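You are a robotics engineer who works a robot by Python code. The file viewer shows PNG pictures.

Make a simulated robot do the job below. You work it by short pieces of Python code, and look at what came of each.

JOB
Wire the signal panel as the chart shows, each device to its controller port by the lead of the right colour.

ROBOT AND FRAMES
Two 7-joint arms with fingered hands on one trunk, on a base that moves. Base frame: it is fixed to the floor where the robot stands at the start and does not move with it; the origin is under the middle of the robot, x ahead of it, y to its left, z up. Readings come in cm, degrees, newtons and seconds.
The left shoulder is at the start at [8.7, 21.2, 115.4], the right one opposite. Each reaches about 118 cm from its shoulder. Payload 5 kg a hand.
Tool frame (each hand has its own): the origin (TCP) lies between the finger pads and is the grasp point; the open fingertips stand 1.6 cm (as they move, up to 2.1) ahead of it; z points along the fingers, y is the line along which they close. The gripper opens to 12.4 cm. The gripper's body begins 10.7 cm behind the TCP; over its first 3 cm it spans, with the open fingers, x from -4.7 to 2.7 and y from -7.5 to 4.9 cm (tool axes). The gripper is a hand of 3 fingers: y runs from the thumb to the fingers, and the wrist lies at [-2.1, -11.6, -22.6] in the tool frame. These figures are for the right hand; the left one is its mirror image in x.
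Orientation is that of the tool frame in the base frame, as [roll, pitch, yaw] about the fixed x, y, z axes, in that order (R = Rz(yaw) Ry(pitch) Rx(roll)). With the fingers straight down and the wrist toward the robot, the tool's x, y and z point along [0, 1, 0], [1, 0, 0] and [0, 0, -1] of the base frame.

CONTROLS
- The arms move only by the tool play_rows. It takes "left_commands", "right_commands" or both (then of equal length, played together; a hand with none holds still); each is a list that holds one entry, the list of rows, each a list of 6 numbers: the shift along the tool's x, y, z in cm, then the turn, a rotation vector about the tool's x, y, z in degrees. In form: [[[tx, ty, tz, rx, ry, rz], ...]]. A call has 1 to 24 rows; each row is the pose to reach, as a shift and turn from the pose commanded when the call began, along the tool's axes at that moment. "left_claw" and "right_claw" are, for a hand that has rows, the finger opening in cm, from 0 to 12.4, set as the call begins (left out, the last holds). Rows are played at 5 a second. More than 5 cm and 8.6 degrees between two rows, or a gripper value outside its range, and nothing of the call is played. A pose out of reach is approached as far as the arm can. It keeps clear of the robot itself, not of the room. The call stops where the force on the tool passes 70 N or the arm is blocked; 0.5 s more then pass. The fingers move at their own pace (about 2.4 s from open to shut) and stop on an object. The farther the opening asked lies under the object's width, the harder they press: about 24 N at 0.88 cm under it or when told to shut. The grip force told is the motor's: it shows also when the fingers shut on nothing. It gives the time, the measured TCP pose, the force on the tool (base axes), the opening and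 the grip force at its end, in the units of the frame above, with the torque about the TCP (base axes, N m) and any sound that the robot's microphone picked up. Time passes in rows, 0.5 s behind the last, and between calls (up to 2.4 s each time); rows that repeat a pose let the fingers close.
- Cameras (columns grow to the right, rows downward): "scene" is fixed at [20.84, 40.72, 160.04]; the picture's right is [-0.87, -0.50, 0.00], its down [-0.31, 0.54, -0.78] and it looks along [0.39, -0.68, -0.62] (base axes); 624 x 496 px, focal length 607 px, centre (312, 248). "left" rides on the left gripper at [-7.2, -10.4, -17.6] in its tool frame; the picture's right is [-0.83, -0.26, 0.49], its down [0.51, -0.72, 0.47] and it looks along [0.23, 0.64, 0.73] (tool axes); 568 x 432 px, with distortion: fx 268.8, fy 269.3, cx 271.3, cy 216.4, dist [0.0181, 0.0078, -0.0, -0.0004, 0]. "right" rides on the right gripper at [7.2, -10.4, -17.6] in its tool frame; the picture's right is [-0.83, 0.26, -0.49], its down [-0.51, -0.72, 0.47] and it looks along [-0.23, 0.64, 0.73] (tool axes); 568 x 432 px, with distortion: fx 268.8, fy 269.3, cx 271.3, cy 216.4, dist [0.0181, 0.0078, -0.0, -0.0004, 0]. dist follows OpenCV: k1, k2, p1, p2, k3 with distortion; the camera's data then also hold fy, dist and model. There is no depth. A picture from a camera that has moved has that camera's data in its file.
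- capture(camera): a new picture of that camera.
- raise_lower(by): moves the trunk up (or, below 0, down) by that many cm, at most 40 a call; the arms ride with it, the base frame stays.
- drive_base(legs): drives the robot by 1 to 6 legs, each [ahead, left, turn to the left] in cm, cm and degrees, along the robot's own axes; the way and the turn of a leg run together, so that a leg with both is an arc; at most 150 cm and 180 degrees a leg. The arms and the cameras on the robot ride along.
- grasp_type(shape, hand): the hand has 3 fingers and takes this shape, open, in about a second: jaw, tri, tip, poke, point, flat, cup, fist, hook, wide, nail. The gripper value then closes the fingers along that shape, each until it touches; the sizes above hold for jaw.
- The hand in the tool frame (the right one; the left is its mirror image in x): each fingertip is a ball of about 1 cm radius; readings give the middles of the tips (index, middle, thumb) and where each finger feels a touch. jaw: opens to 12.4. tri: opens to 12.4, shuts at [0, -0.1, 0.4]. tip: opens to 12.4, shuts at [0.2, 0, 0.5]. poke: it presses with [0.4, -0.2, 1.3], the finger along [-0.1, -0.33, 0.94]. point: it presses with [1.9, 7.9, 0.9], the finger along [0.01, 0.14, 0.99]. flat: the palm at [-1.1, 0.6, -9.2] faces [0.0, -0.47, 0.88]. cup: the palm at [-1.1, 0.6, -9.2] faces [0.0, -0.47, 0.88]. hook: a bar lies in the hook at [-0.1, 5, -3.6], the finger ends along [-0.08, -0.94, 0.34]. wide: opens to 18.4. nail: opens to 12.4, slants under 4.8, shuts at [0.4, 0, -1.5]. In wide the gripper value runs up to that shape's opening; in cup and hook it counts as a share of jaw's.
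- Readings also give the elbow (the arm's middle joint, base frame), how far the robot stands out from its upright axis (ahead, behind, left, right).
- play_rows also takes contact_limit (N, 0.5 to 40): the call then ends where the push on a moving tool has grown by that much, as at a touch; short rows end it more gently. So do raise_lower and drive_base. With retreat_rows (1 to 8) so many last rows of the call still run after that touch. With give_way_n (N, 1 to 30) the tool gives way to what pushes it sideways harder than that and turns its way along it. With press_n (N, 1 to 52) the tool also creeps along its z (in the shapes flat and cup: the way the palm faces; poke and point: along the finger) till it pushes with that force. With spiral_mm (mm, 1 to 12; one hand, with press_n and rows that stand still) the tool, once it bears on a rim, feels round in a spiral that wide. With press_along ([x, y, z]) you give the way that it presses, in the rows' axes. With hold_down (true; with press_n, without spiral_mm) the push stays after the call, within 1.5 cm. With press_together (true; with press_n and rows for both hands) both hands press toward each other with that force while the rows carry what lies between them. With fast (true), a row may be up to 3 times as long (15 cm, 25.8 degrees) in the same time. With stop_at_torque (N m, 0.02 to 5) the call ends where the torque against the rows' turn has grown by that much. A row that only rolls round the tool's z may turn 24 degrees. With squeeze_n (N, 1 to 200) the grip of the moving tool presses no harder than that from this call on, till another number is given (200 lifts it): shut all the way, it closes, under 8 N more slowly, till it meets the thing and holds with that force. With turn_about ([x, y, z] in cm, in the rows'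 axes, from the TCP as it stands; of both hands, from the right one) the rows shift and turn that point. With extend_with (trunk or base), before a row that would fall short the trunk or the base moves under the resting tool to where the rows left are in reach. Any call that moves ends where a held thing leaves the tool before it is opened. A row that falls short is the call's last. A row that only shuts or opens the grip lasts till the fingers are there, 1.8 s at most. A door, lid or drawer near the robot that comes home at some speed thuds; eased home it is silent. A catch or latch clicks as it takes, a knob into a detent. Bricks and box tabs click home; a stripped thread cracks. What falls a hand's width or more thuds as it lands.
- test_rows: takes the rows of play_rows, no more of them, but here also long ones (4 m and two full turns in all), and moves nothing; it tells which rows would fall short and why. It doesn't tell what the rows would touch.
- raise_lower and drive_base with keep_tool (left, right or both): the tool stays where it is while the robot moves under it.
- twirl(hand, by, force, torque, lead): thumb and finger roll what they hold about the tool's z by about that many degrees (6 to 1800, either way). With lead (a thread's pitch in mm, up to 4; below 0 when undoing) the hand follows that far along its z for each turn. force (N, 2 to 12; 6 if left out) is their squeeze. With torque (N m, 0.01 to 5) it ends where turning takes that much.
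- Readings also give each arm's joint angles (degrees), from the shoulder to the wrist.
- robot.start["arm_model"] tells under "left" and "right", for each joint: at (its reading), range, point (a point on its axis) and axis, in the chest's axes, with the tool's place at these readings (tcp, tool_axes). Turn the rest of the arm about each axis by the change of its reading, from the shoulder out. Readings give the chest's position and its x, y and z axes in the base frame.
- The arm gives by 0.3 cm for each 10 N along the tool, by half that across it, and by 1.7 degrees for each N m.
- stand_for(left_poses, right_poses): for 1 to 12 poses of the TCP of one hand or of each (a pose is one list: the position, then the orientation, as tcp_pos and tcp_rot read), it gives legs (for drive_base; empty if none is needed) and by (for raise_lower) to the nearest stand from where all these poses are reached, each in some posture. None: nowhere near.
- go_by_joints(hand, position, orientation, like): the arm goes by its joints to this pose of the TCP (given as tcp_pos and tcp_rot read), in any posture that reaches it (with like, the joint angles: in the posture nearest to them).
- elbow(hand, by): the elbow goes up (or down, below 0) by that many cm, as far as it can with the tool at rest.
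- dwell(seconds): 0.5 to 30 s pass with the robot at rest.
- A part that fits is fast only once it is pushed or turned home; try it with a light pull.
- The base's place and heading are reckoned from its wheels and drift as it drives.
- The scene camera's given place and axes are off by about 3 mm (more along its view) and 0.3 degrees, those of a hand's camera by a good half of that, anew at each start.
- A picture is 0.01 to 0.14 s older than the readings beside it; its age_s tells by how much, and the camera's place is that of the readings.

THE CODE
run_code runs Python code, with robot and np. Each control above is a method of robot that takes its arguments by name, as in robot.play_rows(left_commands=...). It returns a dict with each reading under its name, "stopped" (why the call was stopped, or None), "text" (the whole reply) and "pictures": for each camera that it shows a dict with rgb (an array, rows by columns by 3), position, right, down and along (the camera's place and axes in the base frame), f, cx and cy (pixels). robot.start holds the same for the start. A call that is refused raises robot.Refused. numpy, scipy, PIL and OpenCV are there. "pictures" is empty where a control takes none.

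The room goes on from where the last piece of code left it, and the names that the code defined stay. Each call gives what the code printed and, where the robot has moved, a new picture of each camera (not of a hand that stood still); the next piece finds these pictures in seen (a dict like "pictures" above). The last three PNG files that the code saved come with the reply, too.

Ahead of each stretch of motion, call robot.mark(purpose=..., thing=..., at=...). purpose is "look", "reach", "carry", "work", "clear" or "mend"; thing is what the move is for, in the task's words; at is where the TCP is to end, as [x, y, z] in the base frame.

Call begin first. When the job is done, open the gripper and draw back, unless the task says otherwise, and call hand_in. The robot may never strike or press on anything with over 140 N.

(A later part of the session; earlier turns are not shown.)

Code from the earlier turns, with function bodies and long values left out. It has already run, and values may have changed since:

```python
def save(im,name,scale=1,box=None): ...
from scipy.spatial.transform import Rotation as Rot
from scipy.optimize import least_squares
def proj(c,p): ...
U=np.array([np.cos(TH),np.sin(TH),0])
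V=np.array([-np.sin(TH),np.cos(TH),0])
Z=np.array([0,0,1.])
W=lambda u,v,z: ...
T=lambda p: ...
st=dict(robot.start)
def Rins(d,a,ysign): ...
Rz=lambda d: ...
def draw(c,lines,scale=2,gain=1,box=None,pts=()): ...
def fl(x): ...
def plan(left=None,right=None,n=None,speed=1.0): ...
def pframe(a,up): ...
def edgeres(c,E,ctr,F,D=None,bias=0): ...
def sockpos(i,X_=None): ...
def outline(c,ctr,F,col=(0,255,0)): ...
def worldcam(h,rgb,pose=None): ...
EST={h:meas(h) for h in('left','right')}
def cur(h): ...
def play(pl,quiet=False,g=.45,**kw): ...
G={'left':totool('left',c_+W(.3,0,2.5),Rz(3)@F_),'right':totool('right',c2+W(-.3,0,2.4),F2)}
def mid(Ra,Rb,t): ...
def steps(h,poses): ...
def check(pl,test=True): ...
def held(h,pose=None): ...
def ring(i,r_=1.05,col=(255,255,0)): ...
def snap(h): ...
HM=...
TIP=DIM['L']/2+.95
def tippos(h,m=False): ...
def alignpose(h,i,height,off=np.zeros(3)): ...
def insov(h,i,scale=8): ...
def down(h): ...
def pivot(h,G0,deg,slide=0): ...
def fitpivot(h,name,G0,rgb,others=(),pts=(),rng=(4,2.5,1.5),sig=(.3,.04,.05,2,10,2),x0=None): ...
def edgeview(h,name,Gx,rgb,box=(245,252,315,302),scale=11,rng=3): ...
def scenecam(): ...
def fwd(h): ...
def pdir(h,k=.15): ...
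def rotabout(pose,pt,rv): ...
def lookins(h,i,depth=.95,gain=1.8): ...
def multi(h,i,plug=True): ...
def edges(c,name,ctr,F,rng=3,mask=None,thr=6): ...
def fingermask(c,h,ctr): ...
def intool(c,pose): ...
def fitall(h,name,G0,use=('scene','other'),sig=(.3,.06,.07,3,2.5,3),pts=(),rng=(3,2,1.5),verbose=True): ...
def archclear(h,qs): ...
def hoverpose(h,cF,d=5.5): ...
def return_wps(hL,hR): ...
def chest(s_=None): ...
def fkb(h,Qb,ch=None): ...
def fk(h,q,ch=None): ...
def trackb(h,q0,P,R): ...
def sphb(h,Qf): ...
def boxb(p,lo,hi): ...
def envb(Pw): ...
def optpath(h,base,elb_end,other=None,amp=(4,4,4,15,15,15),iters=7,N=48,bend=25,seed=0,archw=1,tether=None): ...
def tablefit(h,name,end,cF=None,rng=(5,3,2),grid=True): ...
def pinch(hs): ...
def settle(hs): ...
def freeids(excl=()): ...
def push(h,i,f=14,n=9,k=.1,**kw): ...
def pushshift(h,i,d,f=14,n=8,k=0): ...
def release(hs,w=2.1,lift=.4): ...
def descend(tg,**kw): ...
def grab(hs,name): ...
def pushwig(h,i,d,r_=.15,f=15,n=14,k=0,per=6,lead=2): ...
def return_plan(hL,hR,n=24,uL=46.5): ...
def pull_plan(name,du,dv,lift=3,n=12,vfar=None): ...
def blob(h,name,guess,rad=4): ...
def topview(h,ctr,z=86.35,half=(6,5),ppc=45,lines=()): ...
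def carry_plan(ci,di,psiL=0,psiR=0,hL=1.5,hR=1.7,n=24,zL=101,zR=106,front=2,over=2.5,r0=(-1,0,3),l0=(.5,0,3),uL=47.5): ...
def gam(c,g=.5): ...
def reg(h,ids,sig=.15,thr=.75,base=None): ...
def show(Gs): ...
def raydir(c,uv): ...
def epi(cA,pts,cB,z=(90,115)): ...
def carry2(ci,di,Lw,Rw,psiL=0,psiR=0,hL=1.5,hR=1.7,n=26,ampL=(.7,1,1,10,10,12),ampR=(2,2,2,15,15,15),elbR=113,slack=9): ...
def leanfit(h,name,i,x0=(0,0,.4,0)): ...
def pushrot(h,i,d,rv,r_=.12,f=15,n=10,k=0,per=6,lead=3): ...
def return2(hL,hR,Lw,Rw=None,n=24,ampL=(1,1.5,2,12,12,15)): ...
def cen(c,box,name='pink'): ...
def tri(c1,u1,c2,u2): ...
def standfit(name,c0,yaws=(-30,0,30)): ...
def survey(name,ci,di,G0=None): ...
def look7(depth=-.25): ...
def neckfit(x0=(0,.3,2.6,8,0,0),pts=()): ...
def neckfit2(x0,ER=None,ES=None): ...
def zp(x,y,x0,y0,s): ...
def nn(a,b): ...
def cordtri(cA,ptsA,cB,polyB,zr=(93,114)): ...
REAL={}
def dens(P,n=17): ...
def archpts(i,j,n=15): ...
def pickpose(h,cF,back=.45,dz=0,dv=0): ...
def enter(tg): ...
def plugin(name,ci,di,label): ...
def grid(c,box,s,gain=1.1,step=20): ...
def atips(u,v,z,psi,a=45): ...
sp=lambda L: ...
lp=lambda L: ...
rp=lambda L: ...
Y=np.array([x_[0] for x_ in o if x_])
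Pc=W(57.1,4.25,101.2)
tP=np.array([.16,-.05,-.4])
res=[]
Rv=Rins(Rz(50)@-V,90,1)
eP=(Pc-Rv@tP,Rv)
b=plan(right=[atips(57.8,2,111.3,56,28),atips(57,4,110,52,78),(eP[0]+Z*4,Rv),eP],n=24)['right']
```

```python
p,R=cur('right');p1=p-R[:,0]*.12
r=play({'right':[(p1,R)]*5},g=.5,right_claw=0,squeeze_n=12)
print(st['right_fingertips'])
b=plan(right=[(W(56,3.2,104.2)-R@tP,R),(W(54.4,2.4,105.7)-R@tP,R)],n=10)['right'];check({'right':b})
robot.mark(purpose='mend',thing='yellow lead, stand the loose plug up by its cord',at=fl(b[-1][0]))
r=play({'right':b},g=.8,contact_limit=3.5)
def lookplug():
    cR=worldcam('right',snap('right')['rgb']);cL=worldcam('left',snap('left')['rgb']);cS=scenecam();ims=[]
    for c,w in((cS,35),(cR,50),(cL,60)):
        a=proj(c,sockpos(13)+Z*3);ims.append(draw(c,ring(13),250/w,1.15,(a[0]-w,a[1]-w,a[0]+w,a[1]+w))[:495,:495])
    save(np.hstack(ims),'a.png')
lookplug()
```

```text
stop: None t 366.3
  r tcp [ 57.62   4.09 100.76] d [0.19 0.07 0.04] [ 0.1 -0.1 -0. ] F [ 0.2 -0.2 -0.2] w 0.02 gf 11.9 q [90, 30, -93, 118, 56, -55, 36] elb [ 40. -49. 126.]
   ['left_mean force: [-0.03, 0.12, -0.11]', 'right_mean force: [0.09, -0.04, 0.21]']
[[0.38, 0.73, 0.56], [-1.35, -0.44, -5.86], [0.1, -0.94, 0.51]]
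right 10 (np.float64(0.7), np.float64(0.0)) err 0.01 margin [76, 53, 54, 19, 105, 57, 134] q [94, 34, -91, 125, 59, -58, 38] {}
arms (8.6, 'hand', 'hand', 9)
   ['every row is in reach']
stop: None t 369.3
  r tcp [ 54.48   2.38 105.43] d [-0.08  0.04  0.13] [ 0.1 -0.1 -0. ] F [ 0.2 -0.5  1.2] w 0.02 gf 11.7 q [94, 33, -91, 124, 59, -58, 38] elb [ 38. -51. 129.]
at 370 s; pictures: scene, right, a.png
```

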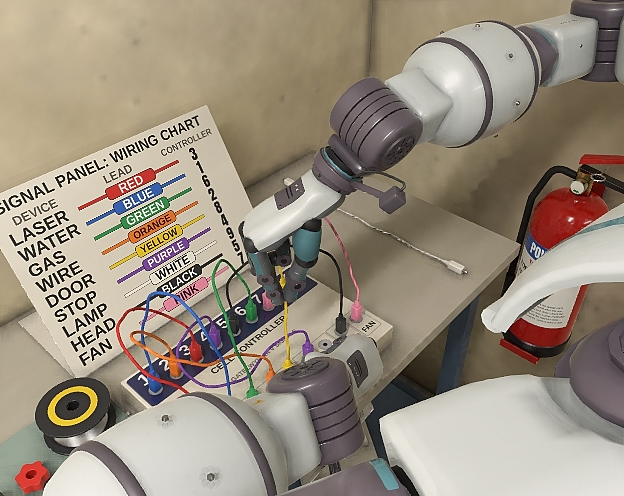

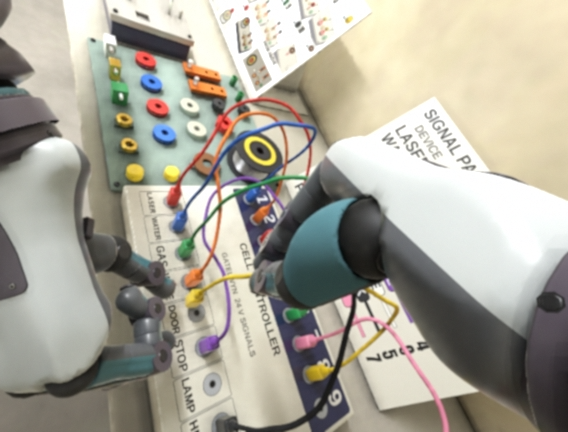

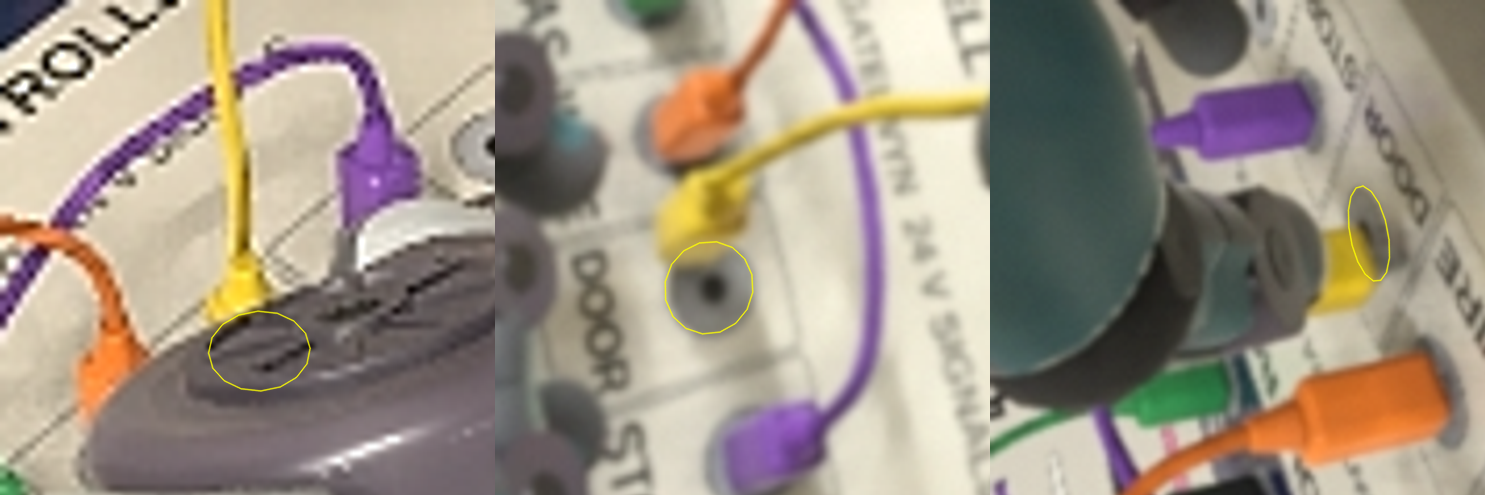

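```python
reg('right',[13,15]);reg('left',[13,15],thr=.7)
def freefit(name,c0,yaws=(0,30,60),tilt0=(0,0),pinz=None):
    cams=[worldcam('right',snap('right')['rgb']),worldcam('left',snap('left')['rgb']),scenecam()];best=None
    ms=[HM['right'],HM['left']&(np.arange(568)[None,:]<250)|fingermask(cams[1],'left',c0),None]
    for y0 in yaws:
        F0=Rz(y0)@pframe(-Z,-U)
        def P(x,k=0):return c0+x[:3]+(x[3*k+3:3*k+6] if k else 0),Rot.from_rotvec(np.radians(W(*x[3:6]))).as_matrix()@F0
        x=np.zeros(12);x[3:5]=tilt0;S_=np.array([1,1,1,12,12,25]+[.1]*6)
        for r_ in(4,3,2,1.5):
            Es=[edges(c,name,*P(x,k),rng=min(r_,2.5) if k==2 else r_,mask=m,thr=6) for k,(c,m) in enumerate(zip(cams,ms))]
            def res(x):
                r=[edgeres(c,E,*P(x,k))/.6 for k,(c,E) in enumerate(zip(cams,Es)) if len(E)];p,F=P(x)
                return np.concatenate([np.sign(a)*np.sqrt(2*np.log1p(a*a/2)) for a in r]+[x/S_,[] if pinz is None else [((p+F[:,0]*TIP)[2]-pinz)/.1]])
            f=least_squares(res,x,x_scale=S_);x=f.x
        p,F=P(x);sd=np.sqrt(np.diag(np.linalg.inv(f.jac.T@f.jac)));sc=np.mean(f.fun**2)
        print(y0,'ctr',T(p),'tip',T(p+F[:,0]*TIP-sockpos(13)),'axis',T(F[:,0]),'yaw',round(y0+x[5]),'sd',sd[:6].round(2),[len(E) for E in Es],np.sqrt(sc).round(2))
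        if best is None or sc<best[0]:best=(sc,[P(x,k) for k in range(3)])
    ims=[]
    for c,hp,w in zip(cams,best[1],(20,30,18)):
        a=proj(c,hp[0]);b=(a[0]-w,a[1]-w,a[0]+w,a[1]+w);ims.append(np.vstack([draw(c,outline(c,*hp)+ring(13),250/w,1.1,b)[:495,:495],draw(c,[],250/w,1.1,b)[:495,:495]]))
    save(np.hstack(ims),'a.png');return best[1][0]
for k in range(3):
    cR=worldcam('right',snap('right')['rgb']);print(cen(cR,(175,283,215,315),'yellow'))
cS=scenecam();c0=tri(cR,(195,296.5),cS,(289,363));print(T(c0))
sP=freefit('yellow',W(53,3.5,92.6))
```

```text
right sockets [13, 15] hand err [-0.05  0.07 -0.03] [ 0.05  0.02 -0.06] res 0.6
left sockets [13, 15] hand err [-0.02 -0.03 -0.08] [0.02 0.01 0.02] res 0.5
[192.66 296.12]
[192.64 296.19]
[192.76 296.18]
[52.22  4.12 93.89]
0 ctr [52.9   3.82 91.92] tip [ 0.32  0.51 -0.34] axis [ 0.25 -0.15 -0.95] yaw 26 sd [0.23 0.27 0.25 3.1  3.42 4.68] [1, 22, 12] 0.84
30 ctr [52.36  4.25 92.37] tip [-0.63  1.22  0.02] axis [ 0.08 -0.04 -1.  ] yaw 13 sd [0.04 0.02 0.1  0.97 0.92 2.81] [36, 22, 12] 0.81
60 ctr [52.34  4.25 92.36] tip [-0.58  1.28  0.02] axis [ 0.11 -0.01 -0.99] yaw 11 sd [0.04 0.02 0.1  0.96 0.86 3.22] [34, 21, 9] 0.82
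at 371 s; pictures: a.png
```

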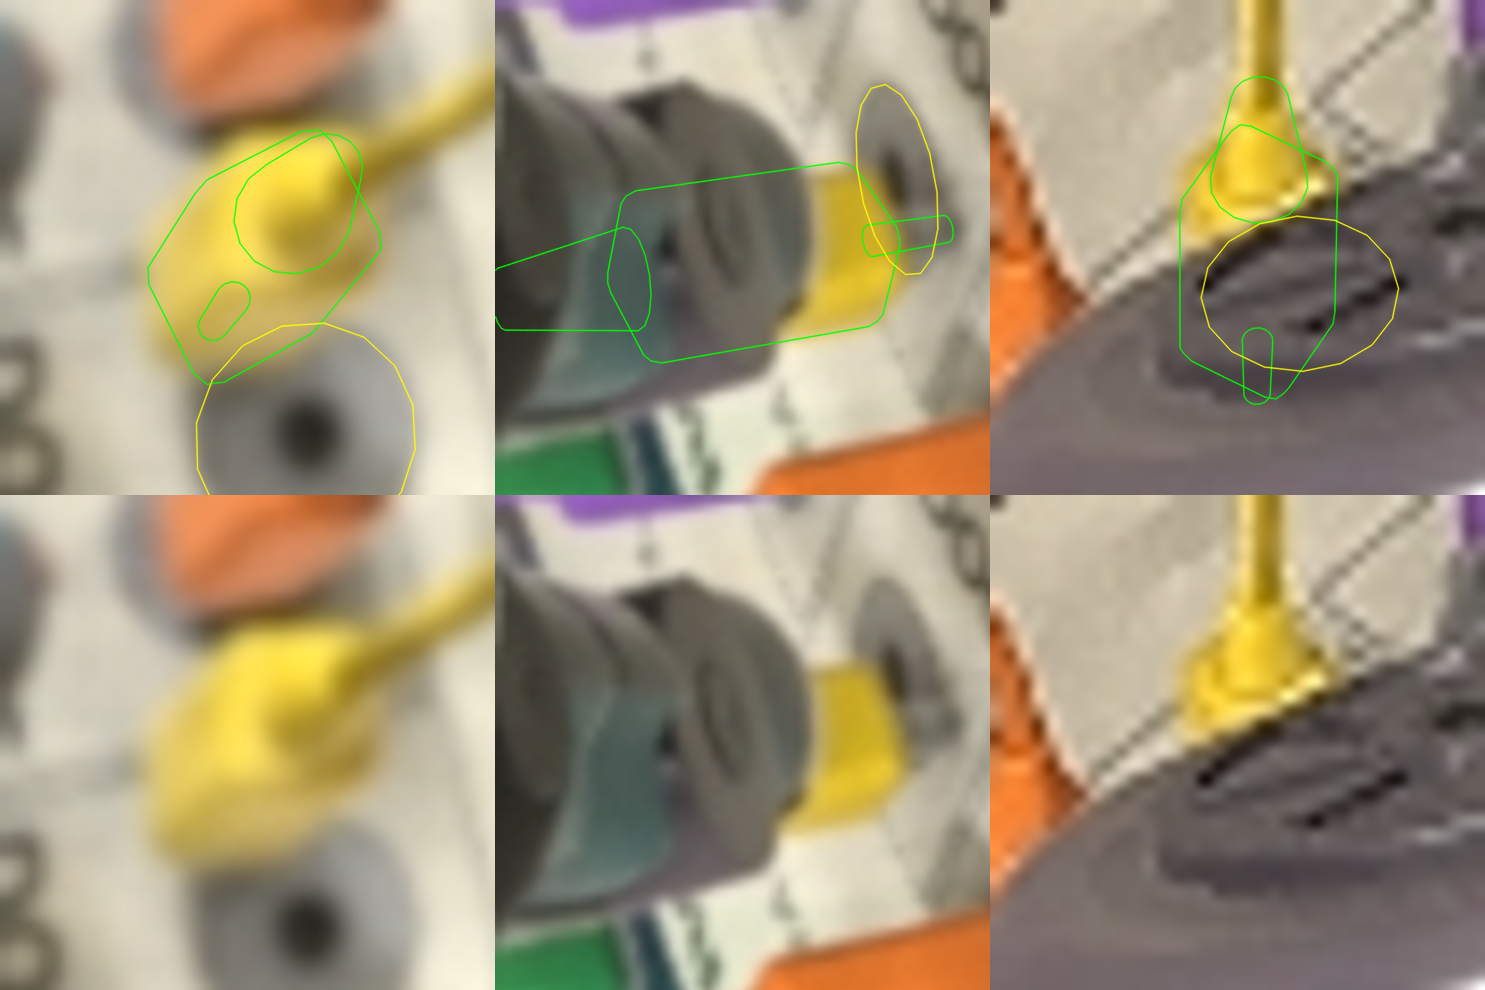

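```python
p,R=cur('right');d=-V*1.4+U*.1
b=[(p+d*x+Z*z_,R) for x,z_ in((.05,.12),(.2,.2),(.45,.22),(.7,.22),(.9,.2),(1,.12),(1,0),(1,-.05))]
robot.mark(purpose='mend',thing='yellow lead, stand the loose plug in front of DOOR',at=fl(b[-1][0]))
r=play({'right':b},g=.5)
for k in range(3):
    cR=worldcam('right',snap('right')['rgb']);print(cen(cR,(175,280,215,315),'yellow'))
reg('right',[15])
sP=freefit('yellow',W(52.45,2.85,92.36),yaws=(-25,-8,10))
```

```text
stop: None t 373.2
  r tcp [ 54.49   1.   105.24] d [-0.06 -0.04 -0.09] [-0.   0.1  0.1] F [ 0.4  0.2 -0.5] w 0.02 gf 12.1 q [94, 35, -91, 125, 59, -58, 36] elb [ 37. -52. 129.]
[192.08 295.46]
[192.08 295.46]
[192.08 295.46]
right sockets [15] hand err [0.03 0.   0.01] [ 0.   -0.02  0.01] res 0.2
-25 ctr [52.38  2.99 92.46] tip [-0.64  0.08  0.11] axis [ 0.07  0.01 -1.  ] yaw -26 sd [0.04 0.02 0.09 0.65 0.94 2.9 ] [34, 17, 16] 0.43
-8 ctr [52.39  3.   92.42] tip [-0.69  0.02  0.06] axis [ 0.04 -0.01 -1.  ] yaw -10 sd [0.04 0.02 0.09 0.89 0.94 2.74] [35, 18, 19] 0.47
10 ctr [52.4  3.  92.4] tip [-0.69  0.03  0.04] axis [ 0.04 -0.01 -1.  ] yaw -9 sd [0.04 0.02 0.1  0.83 0.84 2.62] [35, 18, 19] 0.48
at 373 s; pictures: scene, right, a.png
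```

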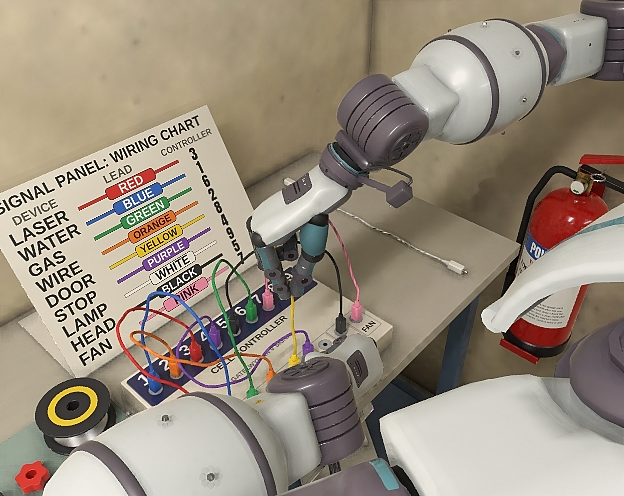

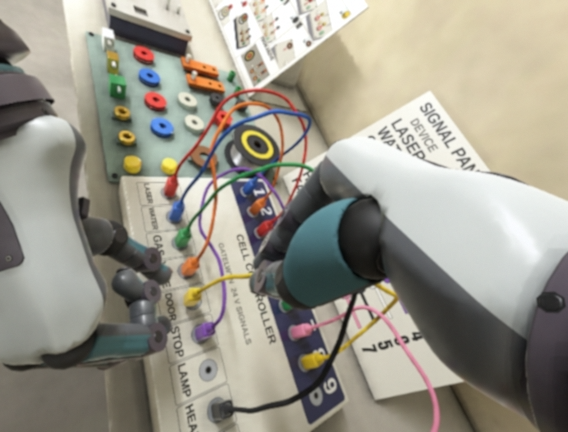

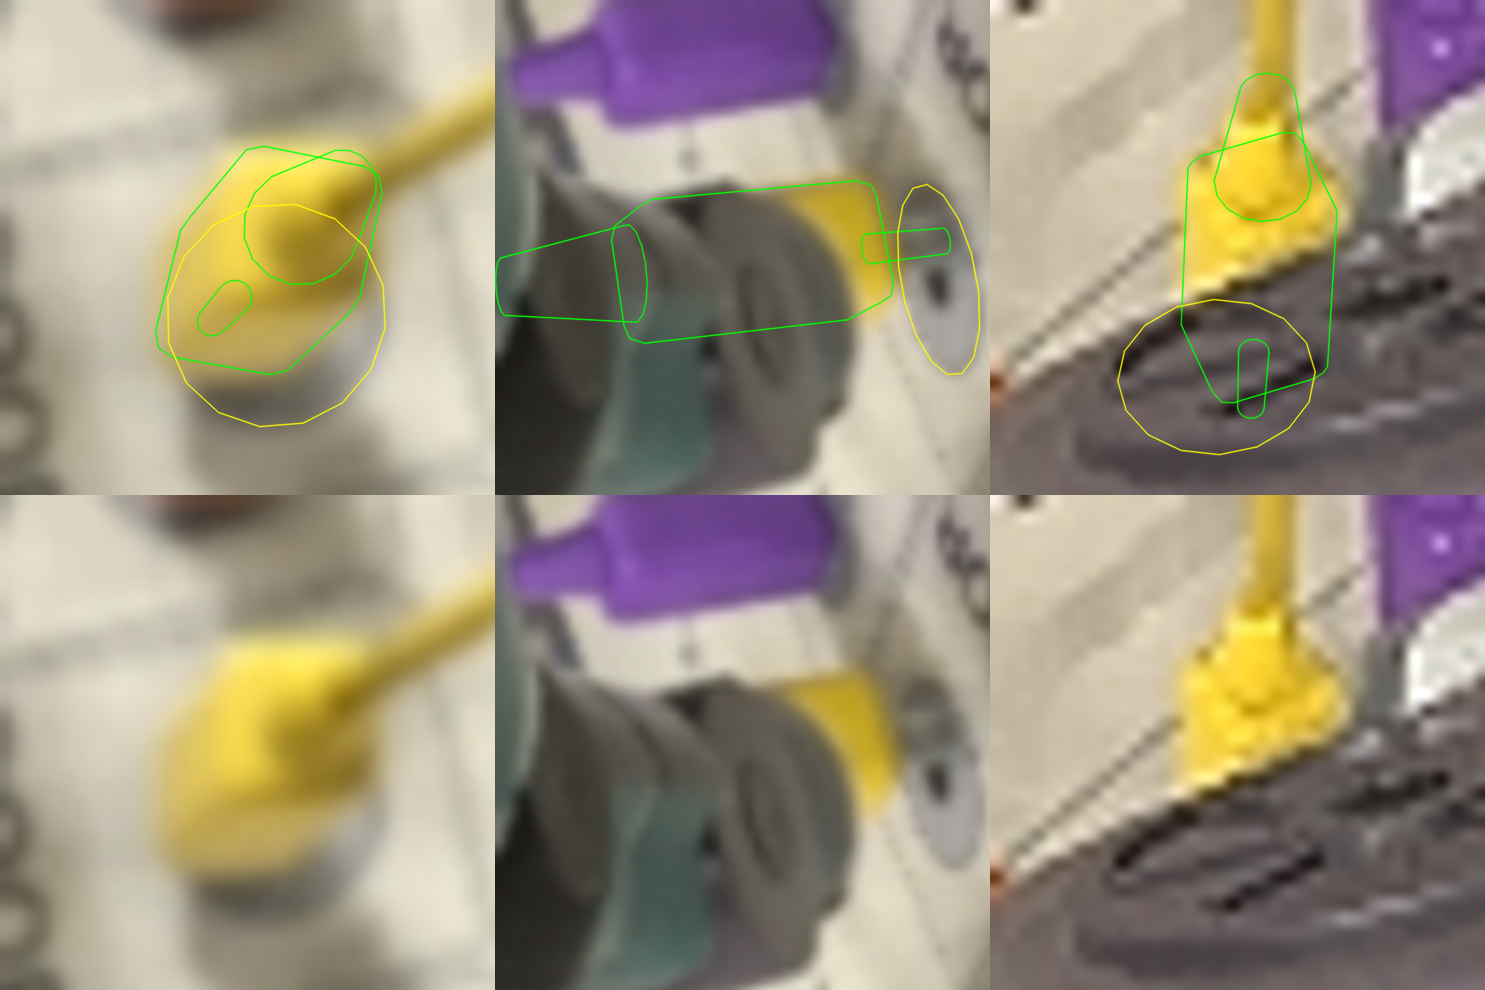

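```python
ctr=W(52.39,2.98,92.42);aG=38
a_=np.radians(aG);ax=np.array([-np.cos(a_),0,np.sin(a_)]);dn=np.array([np.sin(a_),0,np.cos(a_)])
g0=np.array([-.16,-.07,.43])+dn*.12+ax*.42;Fg0=pframe(ax,-dn)
Rg=Rins(Rz(-4)@-U,aG,1);pg=ctr-Rg@g0-V*.05;print(T(pg),T(Rg@ax),T(Rg@dn))
pl=plan(left=[(pg-U*2.2+Z*.5,Rg),(pg,Rg)],n=7);pl['left']+=[pl['left'][-1]];check(pl)
robot.mark(purpose='mend',thing='yellow lead, take the near plug again',at=fl(pg))
r=play(pl,g=.4,contact_limit=4,left_claw=2.05)
print(st['left_fingertips'])
sP=freefit('yellow',ctr,yaws=(-12,));p,R=cur('left');print('in hand, error vs aim (ax,y,dn)',(np.array([ax,[0,1,0],dn])@(R.T@(sP[0]-p)-g0)).round(2))
```

```text
[52.03  2.89 93.23] [ 0.  0. -1.] [ 1.   -0.07  0.  ]
left 8 (np.float64(1.0), np.float64(2.2)) err 0.0 margin [94, 81, 40, 1, 148, 69, 156] q [72, 63, -105, 140, -15, -45, 16] {'table': (5.7, 'hand', 6), 'panel': (2.0, 'hand', 6)}
arms (6.4, 'hand', 'hand', 6)
   ['every row is in reach']
stop: None t 375.5
  l tcp [52.    2.89 93.41] d [-0.02 -0.    0.18] [-0.1  0.1 -0.3] F [-0.5  0.2  0.3] w 2.1 gf 0.1 q [72, 63, -104, 139, -14, -44, 15] elb [ 36.  58. 122.]
[[-0.32, 1.99, 0.54], [1.28, -0.38, -5.61], [-0.01, -2.07, 0.31]]
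-12 ctr [52.41  2.97 92.52] tip [-0.55 -0.08  0.17] axis [ 0.09 -0.05 -0.99] yaw -7 sd [0.06 0.03 0.1  0.95 1.39 2.1 ] [13, 55, 10] 0.59
in hand, error vs aim (ax,y,dn) [-0.03 -0.04  0.02]
at 376 s; pictures: scene, left, a.png
```

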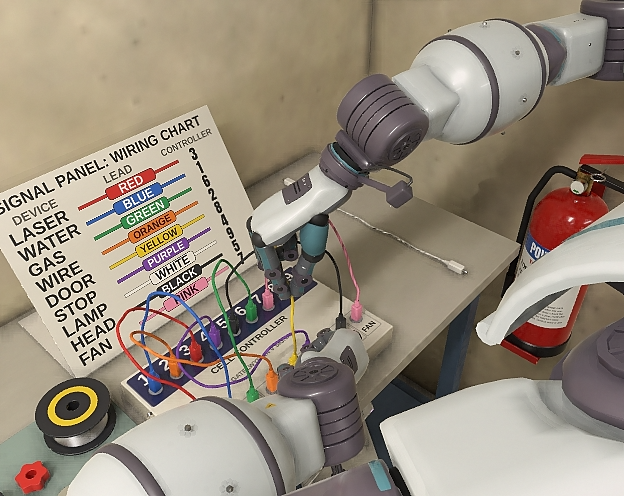

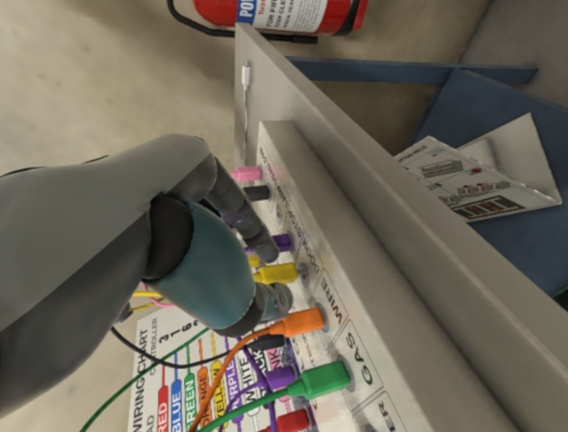

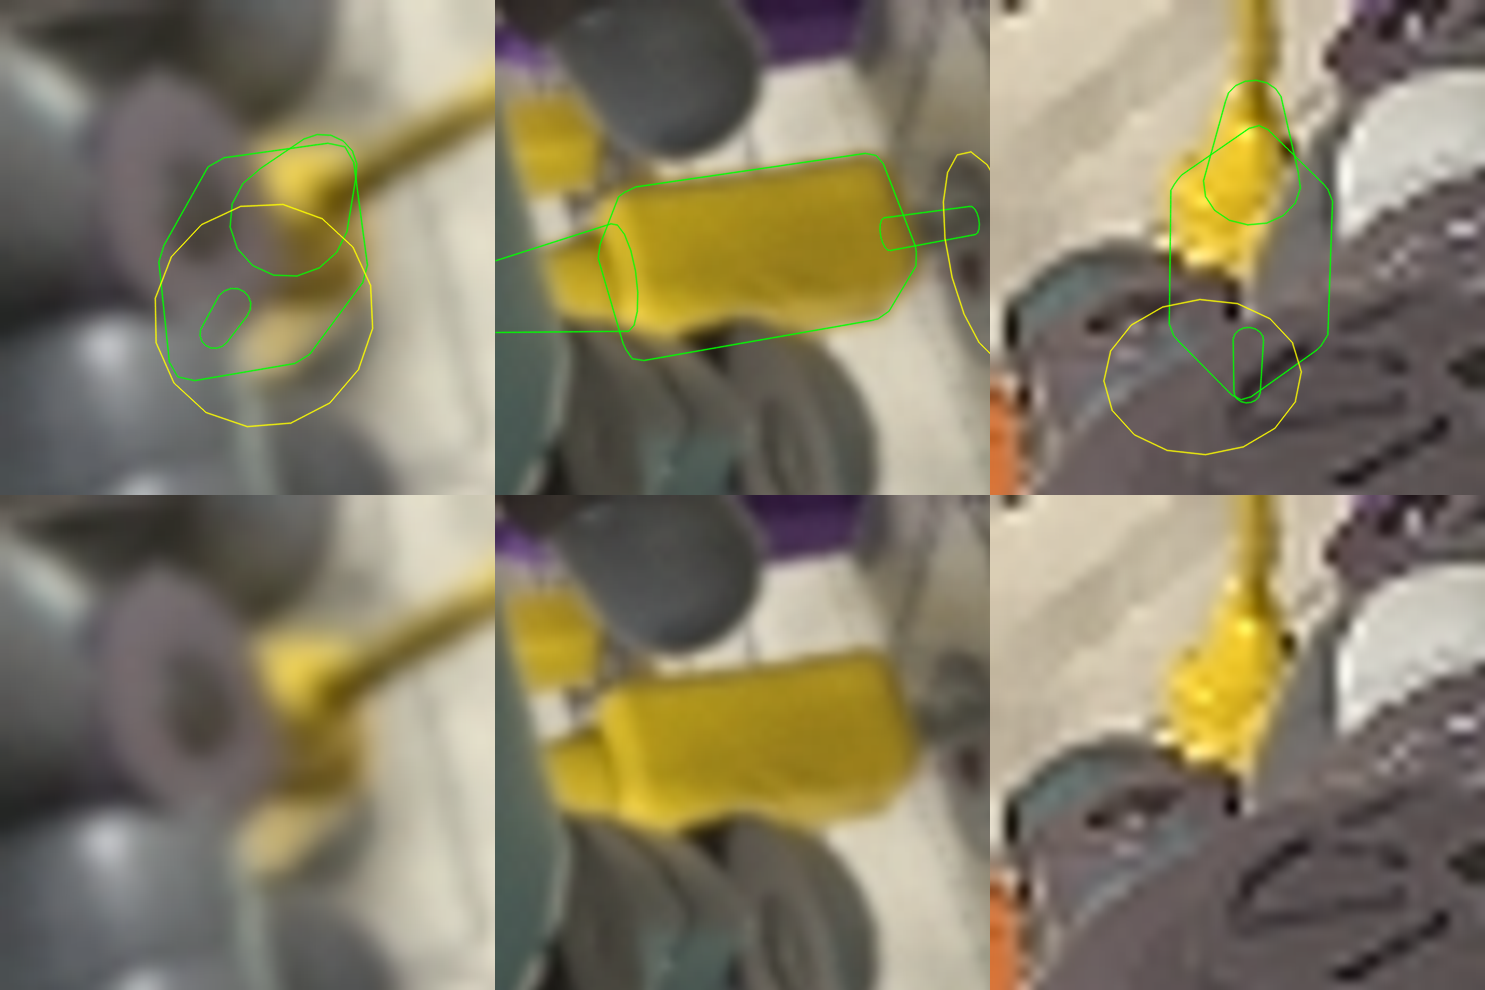

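```python
r=play({'left':[cur('left')]*5},g=.3,squeeze_n=14,left_claw=0)
print(st['left_fingertips'][::2])
reg('left',[15],thr=.7)
p,R=cur('left');G['left']=(g0,Fg0)
G['left'],e=fitall('left','yellow',G['left'],use=('scene','other'),sig=(.15,.07,.15,4,4,3));EST['left']=(cur('left')[0]+e*.5,cur('left')[1])
print('tip',T(tippos('left')-sockpos(13)),'axis',T(held('left')[1][:,0]));save(multi('left',13),'a.png',.9)
```

```text
stop: None t 377.6
  l tcp [51.98  2.88 93.43] d [-0.04 -0.01  0.13] [-0.   0.1 -0.2] F [-0.1  0.3  0.2] w 1.1 gf 14.2 q [72, 63, -104, 139, -14, -44, 15] elb [ 36.  58. 122.]
   ['left_mean force: [0.09, -0.02, -0.02]', 'left_touch: [[-0.2, 0.6, 0.55], -, [-0.11, -0.72, 0.28]]', 'right_mean force: [-0.1, 0.13, -0.01]']
[[-0.28, 1.24, 0.49], [0.02, -1.61, 0.31]]
left sockets [15] hand err [-0.02  0.01 -0.07] [ 0.02  0.   -0.  ] res 0.5
left fit [ 0.05  0.01  0.03 -0.09  4.69 -2.7 ] sd [2.3 1.3 0.9] hand err [ 0.01 -0.01  0.  ] n [44, 5, 10] rms 0.44
tip [-0.62  0.1   0.06] axis [ 0.08  0.04 -1.  ]
at 378 s; pictures: scene, left, a.png
```

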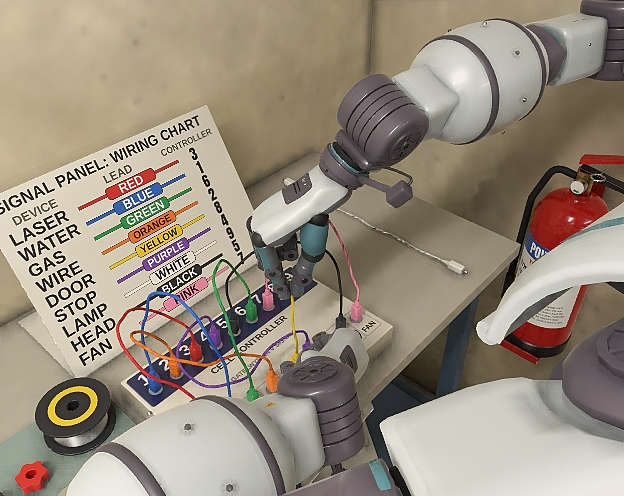

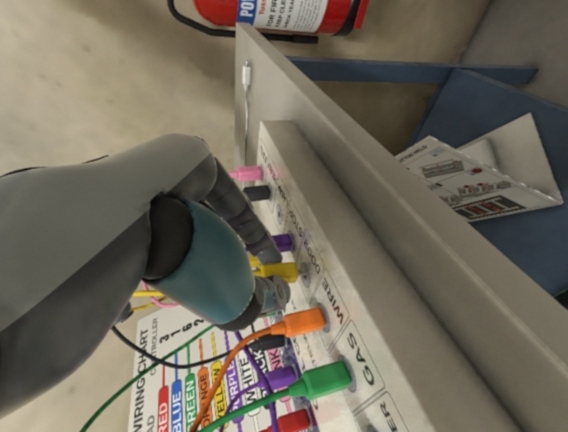

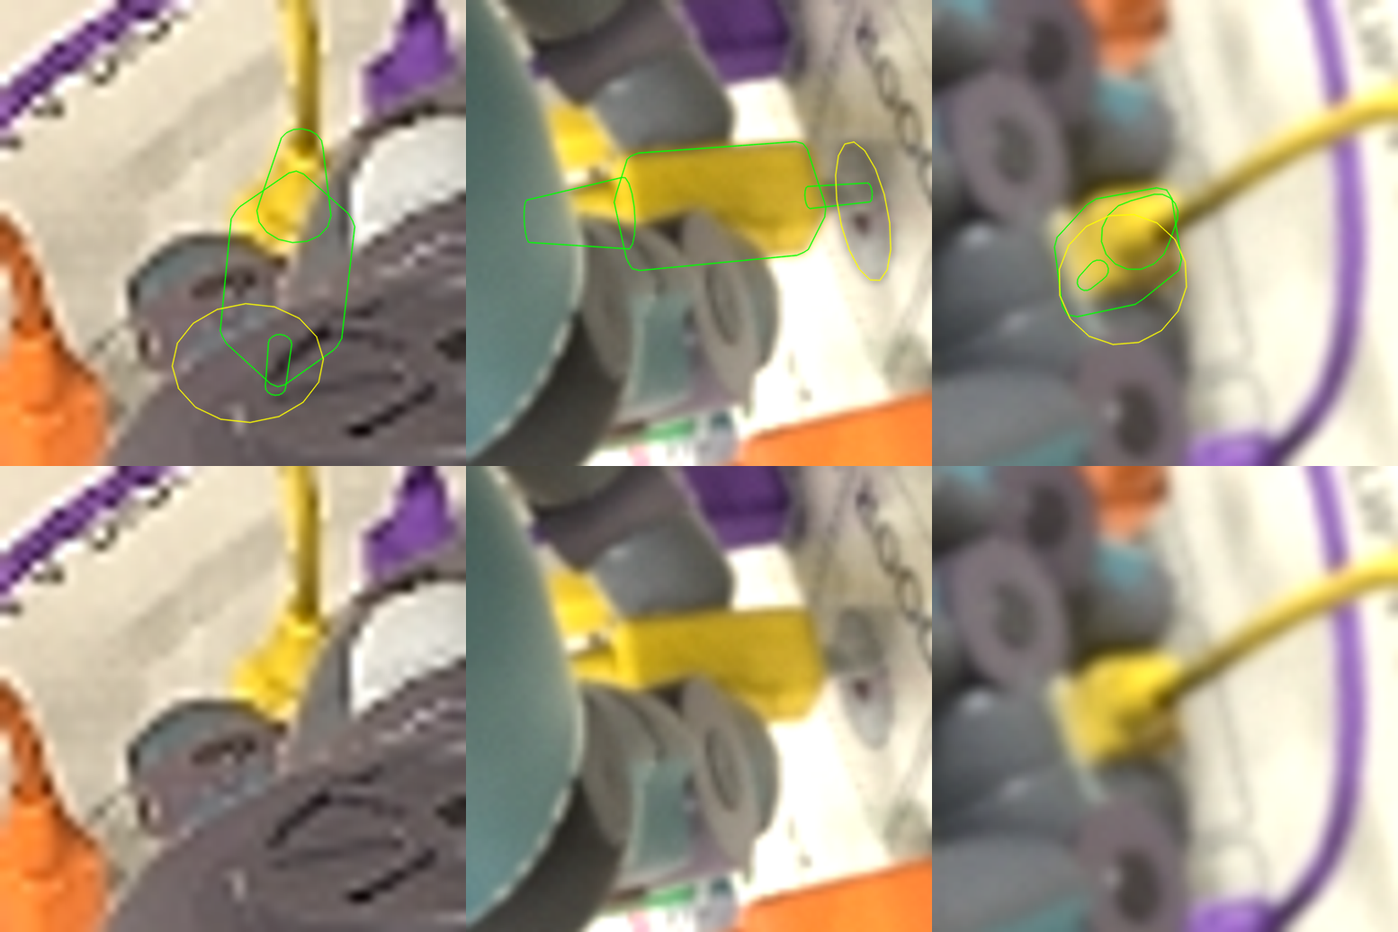

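```python
p,R=cur('left');a=alignpose('left',13,.45);pr_,Rr_=cur('right')
L=[(p+Z*.35,R),((p+a[0])/2+Z*.25,mid(R,a[1],.5)),a,alignpose('left',13,.3),alignpose('left',13,.1),alignpose('left',13,-.05),alignpose('left',13,-.17)]
Rr=[(pr_+(U*.9-Z*1.7)*x,Rr_) for x in np.linspace(.1,1,len(L))]
pl={'left':L,'right':Rr};check(pl)
robot.mark(purpose='work',thing='yellow plug into DOOR',at=fl(alignpose('left',13,-.95)[0]))
r=play(pl,g=.2)
x=leanfit('left','yellow',13,(0,0,.75,0))
```

```text
left 7 (np.float64(0.5), np.float64(2.7)) err 0.0 margin [96, 82, 43, 4, 150, 71, 155] q [74, 64, -103, 138, -9, -39, 17] {'table': (5.6, 'hand', 6), 'panel': (1.9, 'hand', 6)}
right 7 (np.float64(0.3), np.float64(0.0)) err 0.0 margin [76, 58, 55, 19, 105, 57, 135] q [93, 35, -92, 123, 58, -57, 36] {}
arms (4.9, 'hand', 'hand', 2)
   ['every row is in reach']
stop: None t 379.3
  l tcp [52.78  2.9  93.27] d [-0.1  -0.02  0.19] [ 0.1 -0.4  0.1] F [0.4 0.2 1. ] w 1.04 gf 13.5 q [73, 64, -103, 138, -9, -39, 17] elb [ 36.  58. 123.]
  r tcp [ 55.55   0.98 103.61] d [ 0.09 -0.04  0.02] [-0.   0.1  0. ] F [-0.1 -0.1  0.7] w 0.02 gf 12.0 q [92, 35, -92, 123, 58, -56, 35] elb [ 38. -52. 128.]
   ['left_touch: [[-0.34, 0.63, 0.57], -, [-0.1, -0.79, 0.25]]']
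lean +u,+v, proud, yaw [-3.76  2.19  0.88  2.63] sd [1.98 1.74 0.1  3.47] n [2, 45] rms 0.53
tips rel. socket [array([-0.24, -1.3 ,  2.62]), array([-0.12,  1.55,  2.7 ])] plug ctr [-0.15  0.09  2.27] [[-0.34, 0.63, 0.57], None, [-0.1, -0.79, 0.25]]
at 379 s; pictures: scene, right, left, a.png
```

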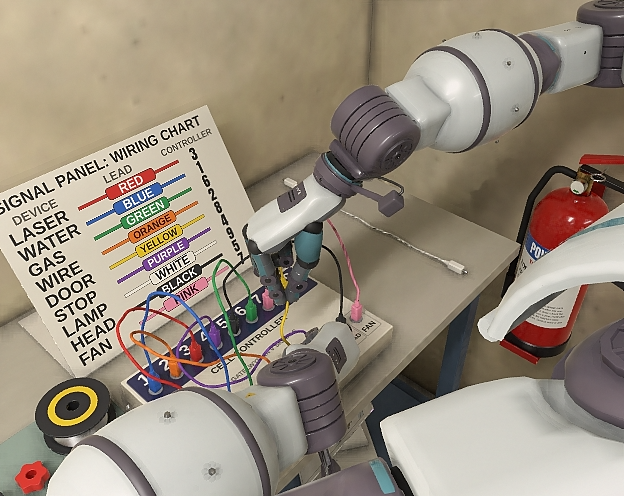

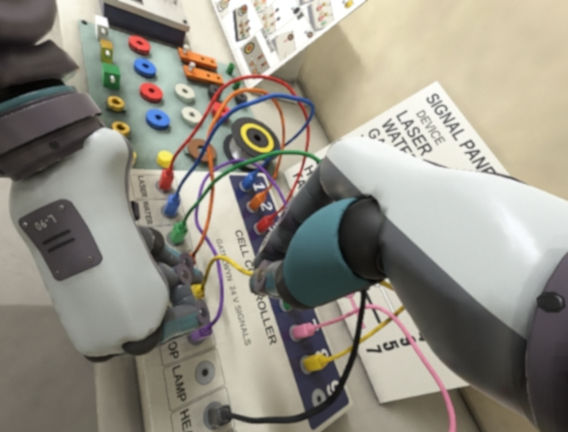

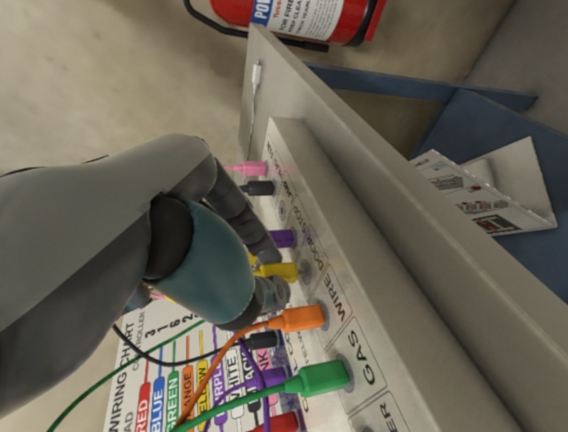

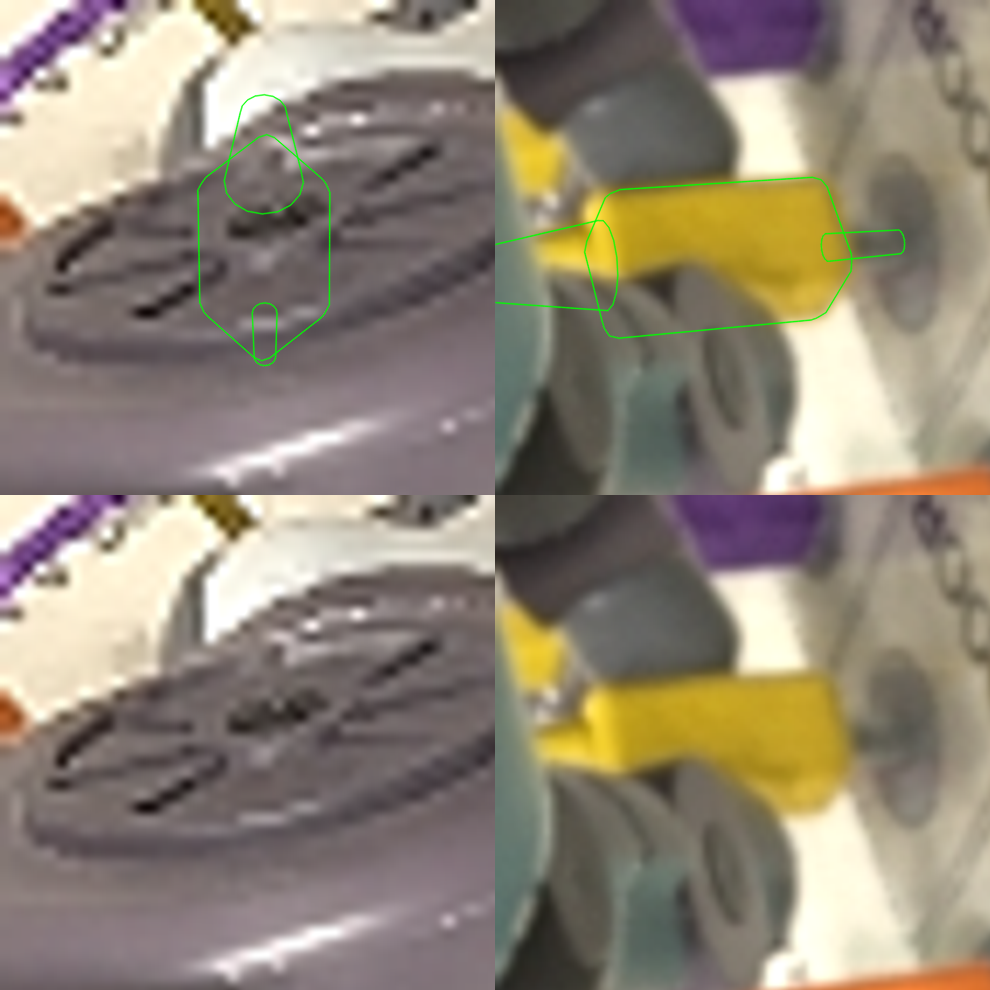

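```python
okL=pushwig('left',13,fwd('left')*.12,r_=.12,n=11,k=.03,lead=3,f=14)
print(okL);x=leanfit('left','yellow',13,(0,0,0 if okL else .4,0))
```

```text
left push: tip [ 0.01 -0.27 -0.85] F [-0.1  0.2  8.5] gf 14.2 ['heard: snap'] [[-0.28, 1.24, 0.49], [-0.01, -1.58, 0.25]]
True
lean +u,+v, proud, yaw [-6.09  0.62  0.42 -2.8 ] sd [2.02 1.8  0.1  3.48] n [2, 42] rms 0.47
tips rel. socket [array([-0.22, -1.55,  1.91]), array([-0.  ,  1.27,  2.13])] plug ctr [-0.19  0.02  1.8 ] [[-0.16, 0.62, 0.47], None, [0.01, -0.85, 0.27]]
at 382 s; pictures: scene, left, a.png
```

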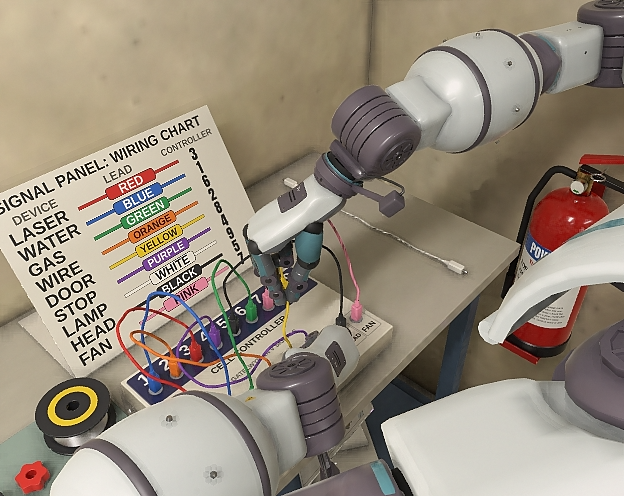

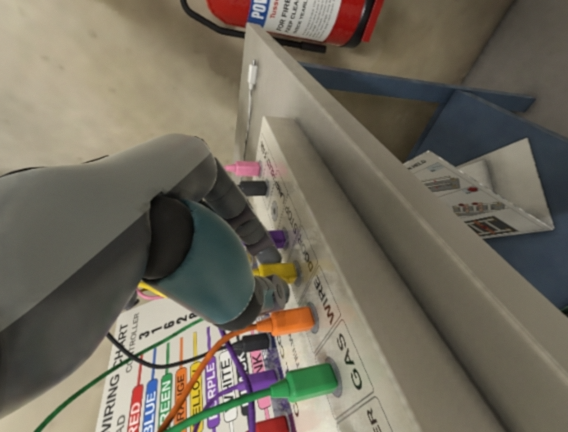

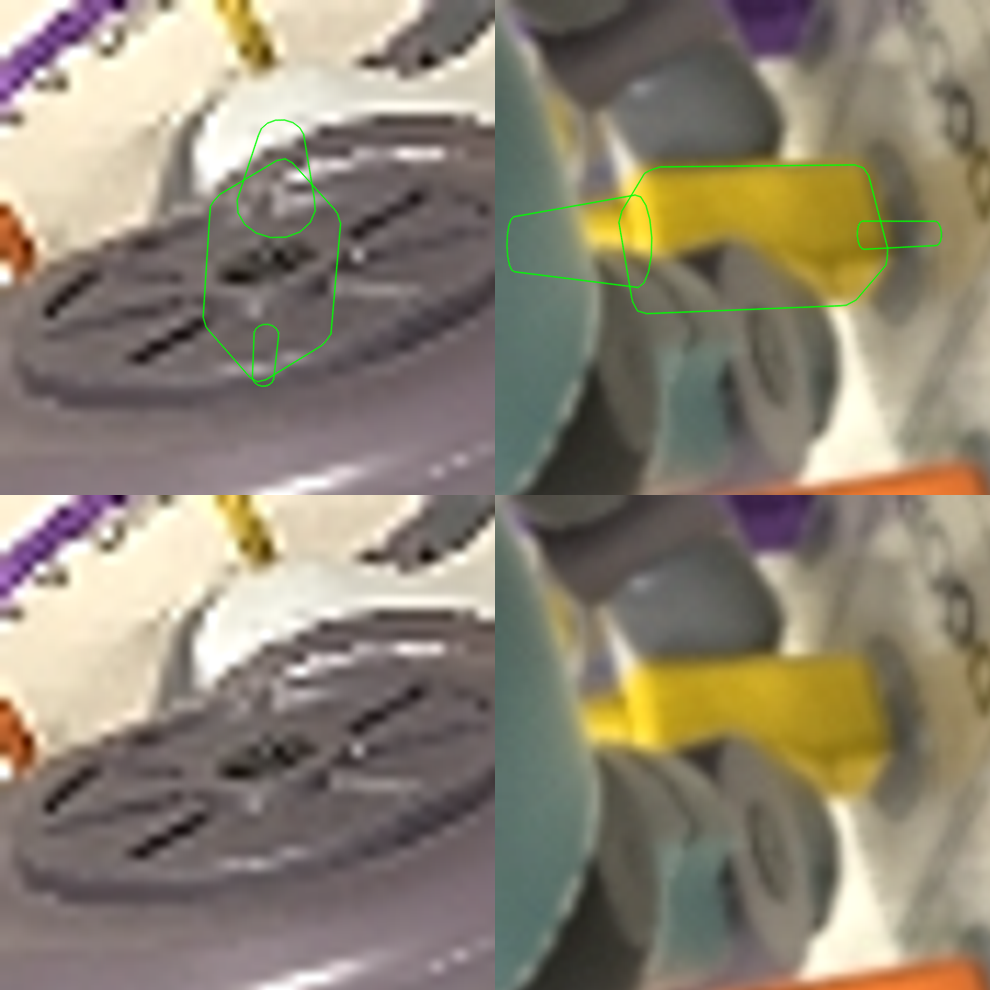

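```python
pushwig('left',13,fwd('left')*.08+V*.05,r_=0,n=5,k=.02,lead=2,f=14)
cL=worldcam('left',snap('left')['rgb']);L=[]
for i in (12,13,14):L+=outline(cL,sockpos(i)+Z*1.4,pframe(-Z,-U))
b=(240,220,335,340)
save(np.hstack([draw(cL,L,7,1.4,b),draw(cL,[],7,1.4,b)]),'a.png')
```

```text
left push: tip [-0.04 -0.2  -1.13] F [-1.9  1.1 12.7] gf 14.0 ['left_mean force: [-1.46, 0.43, 12.44]'] [[-0.28, 1.24, 0.49], [-0.01, -1.58, 0.25]]
at 383 s; pictures: scene, a.png
```

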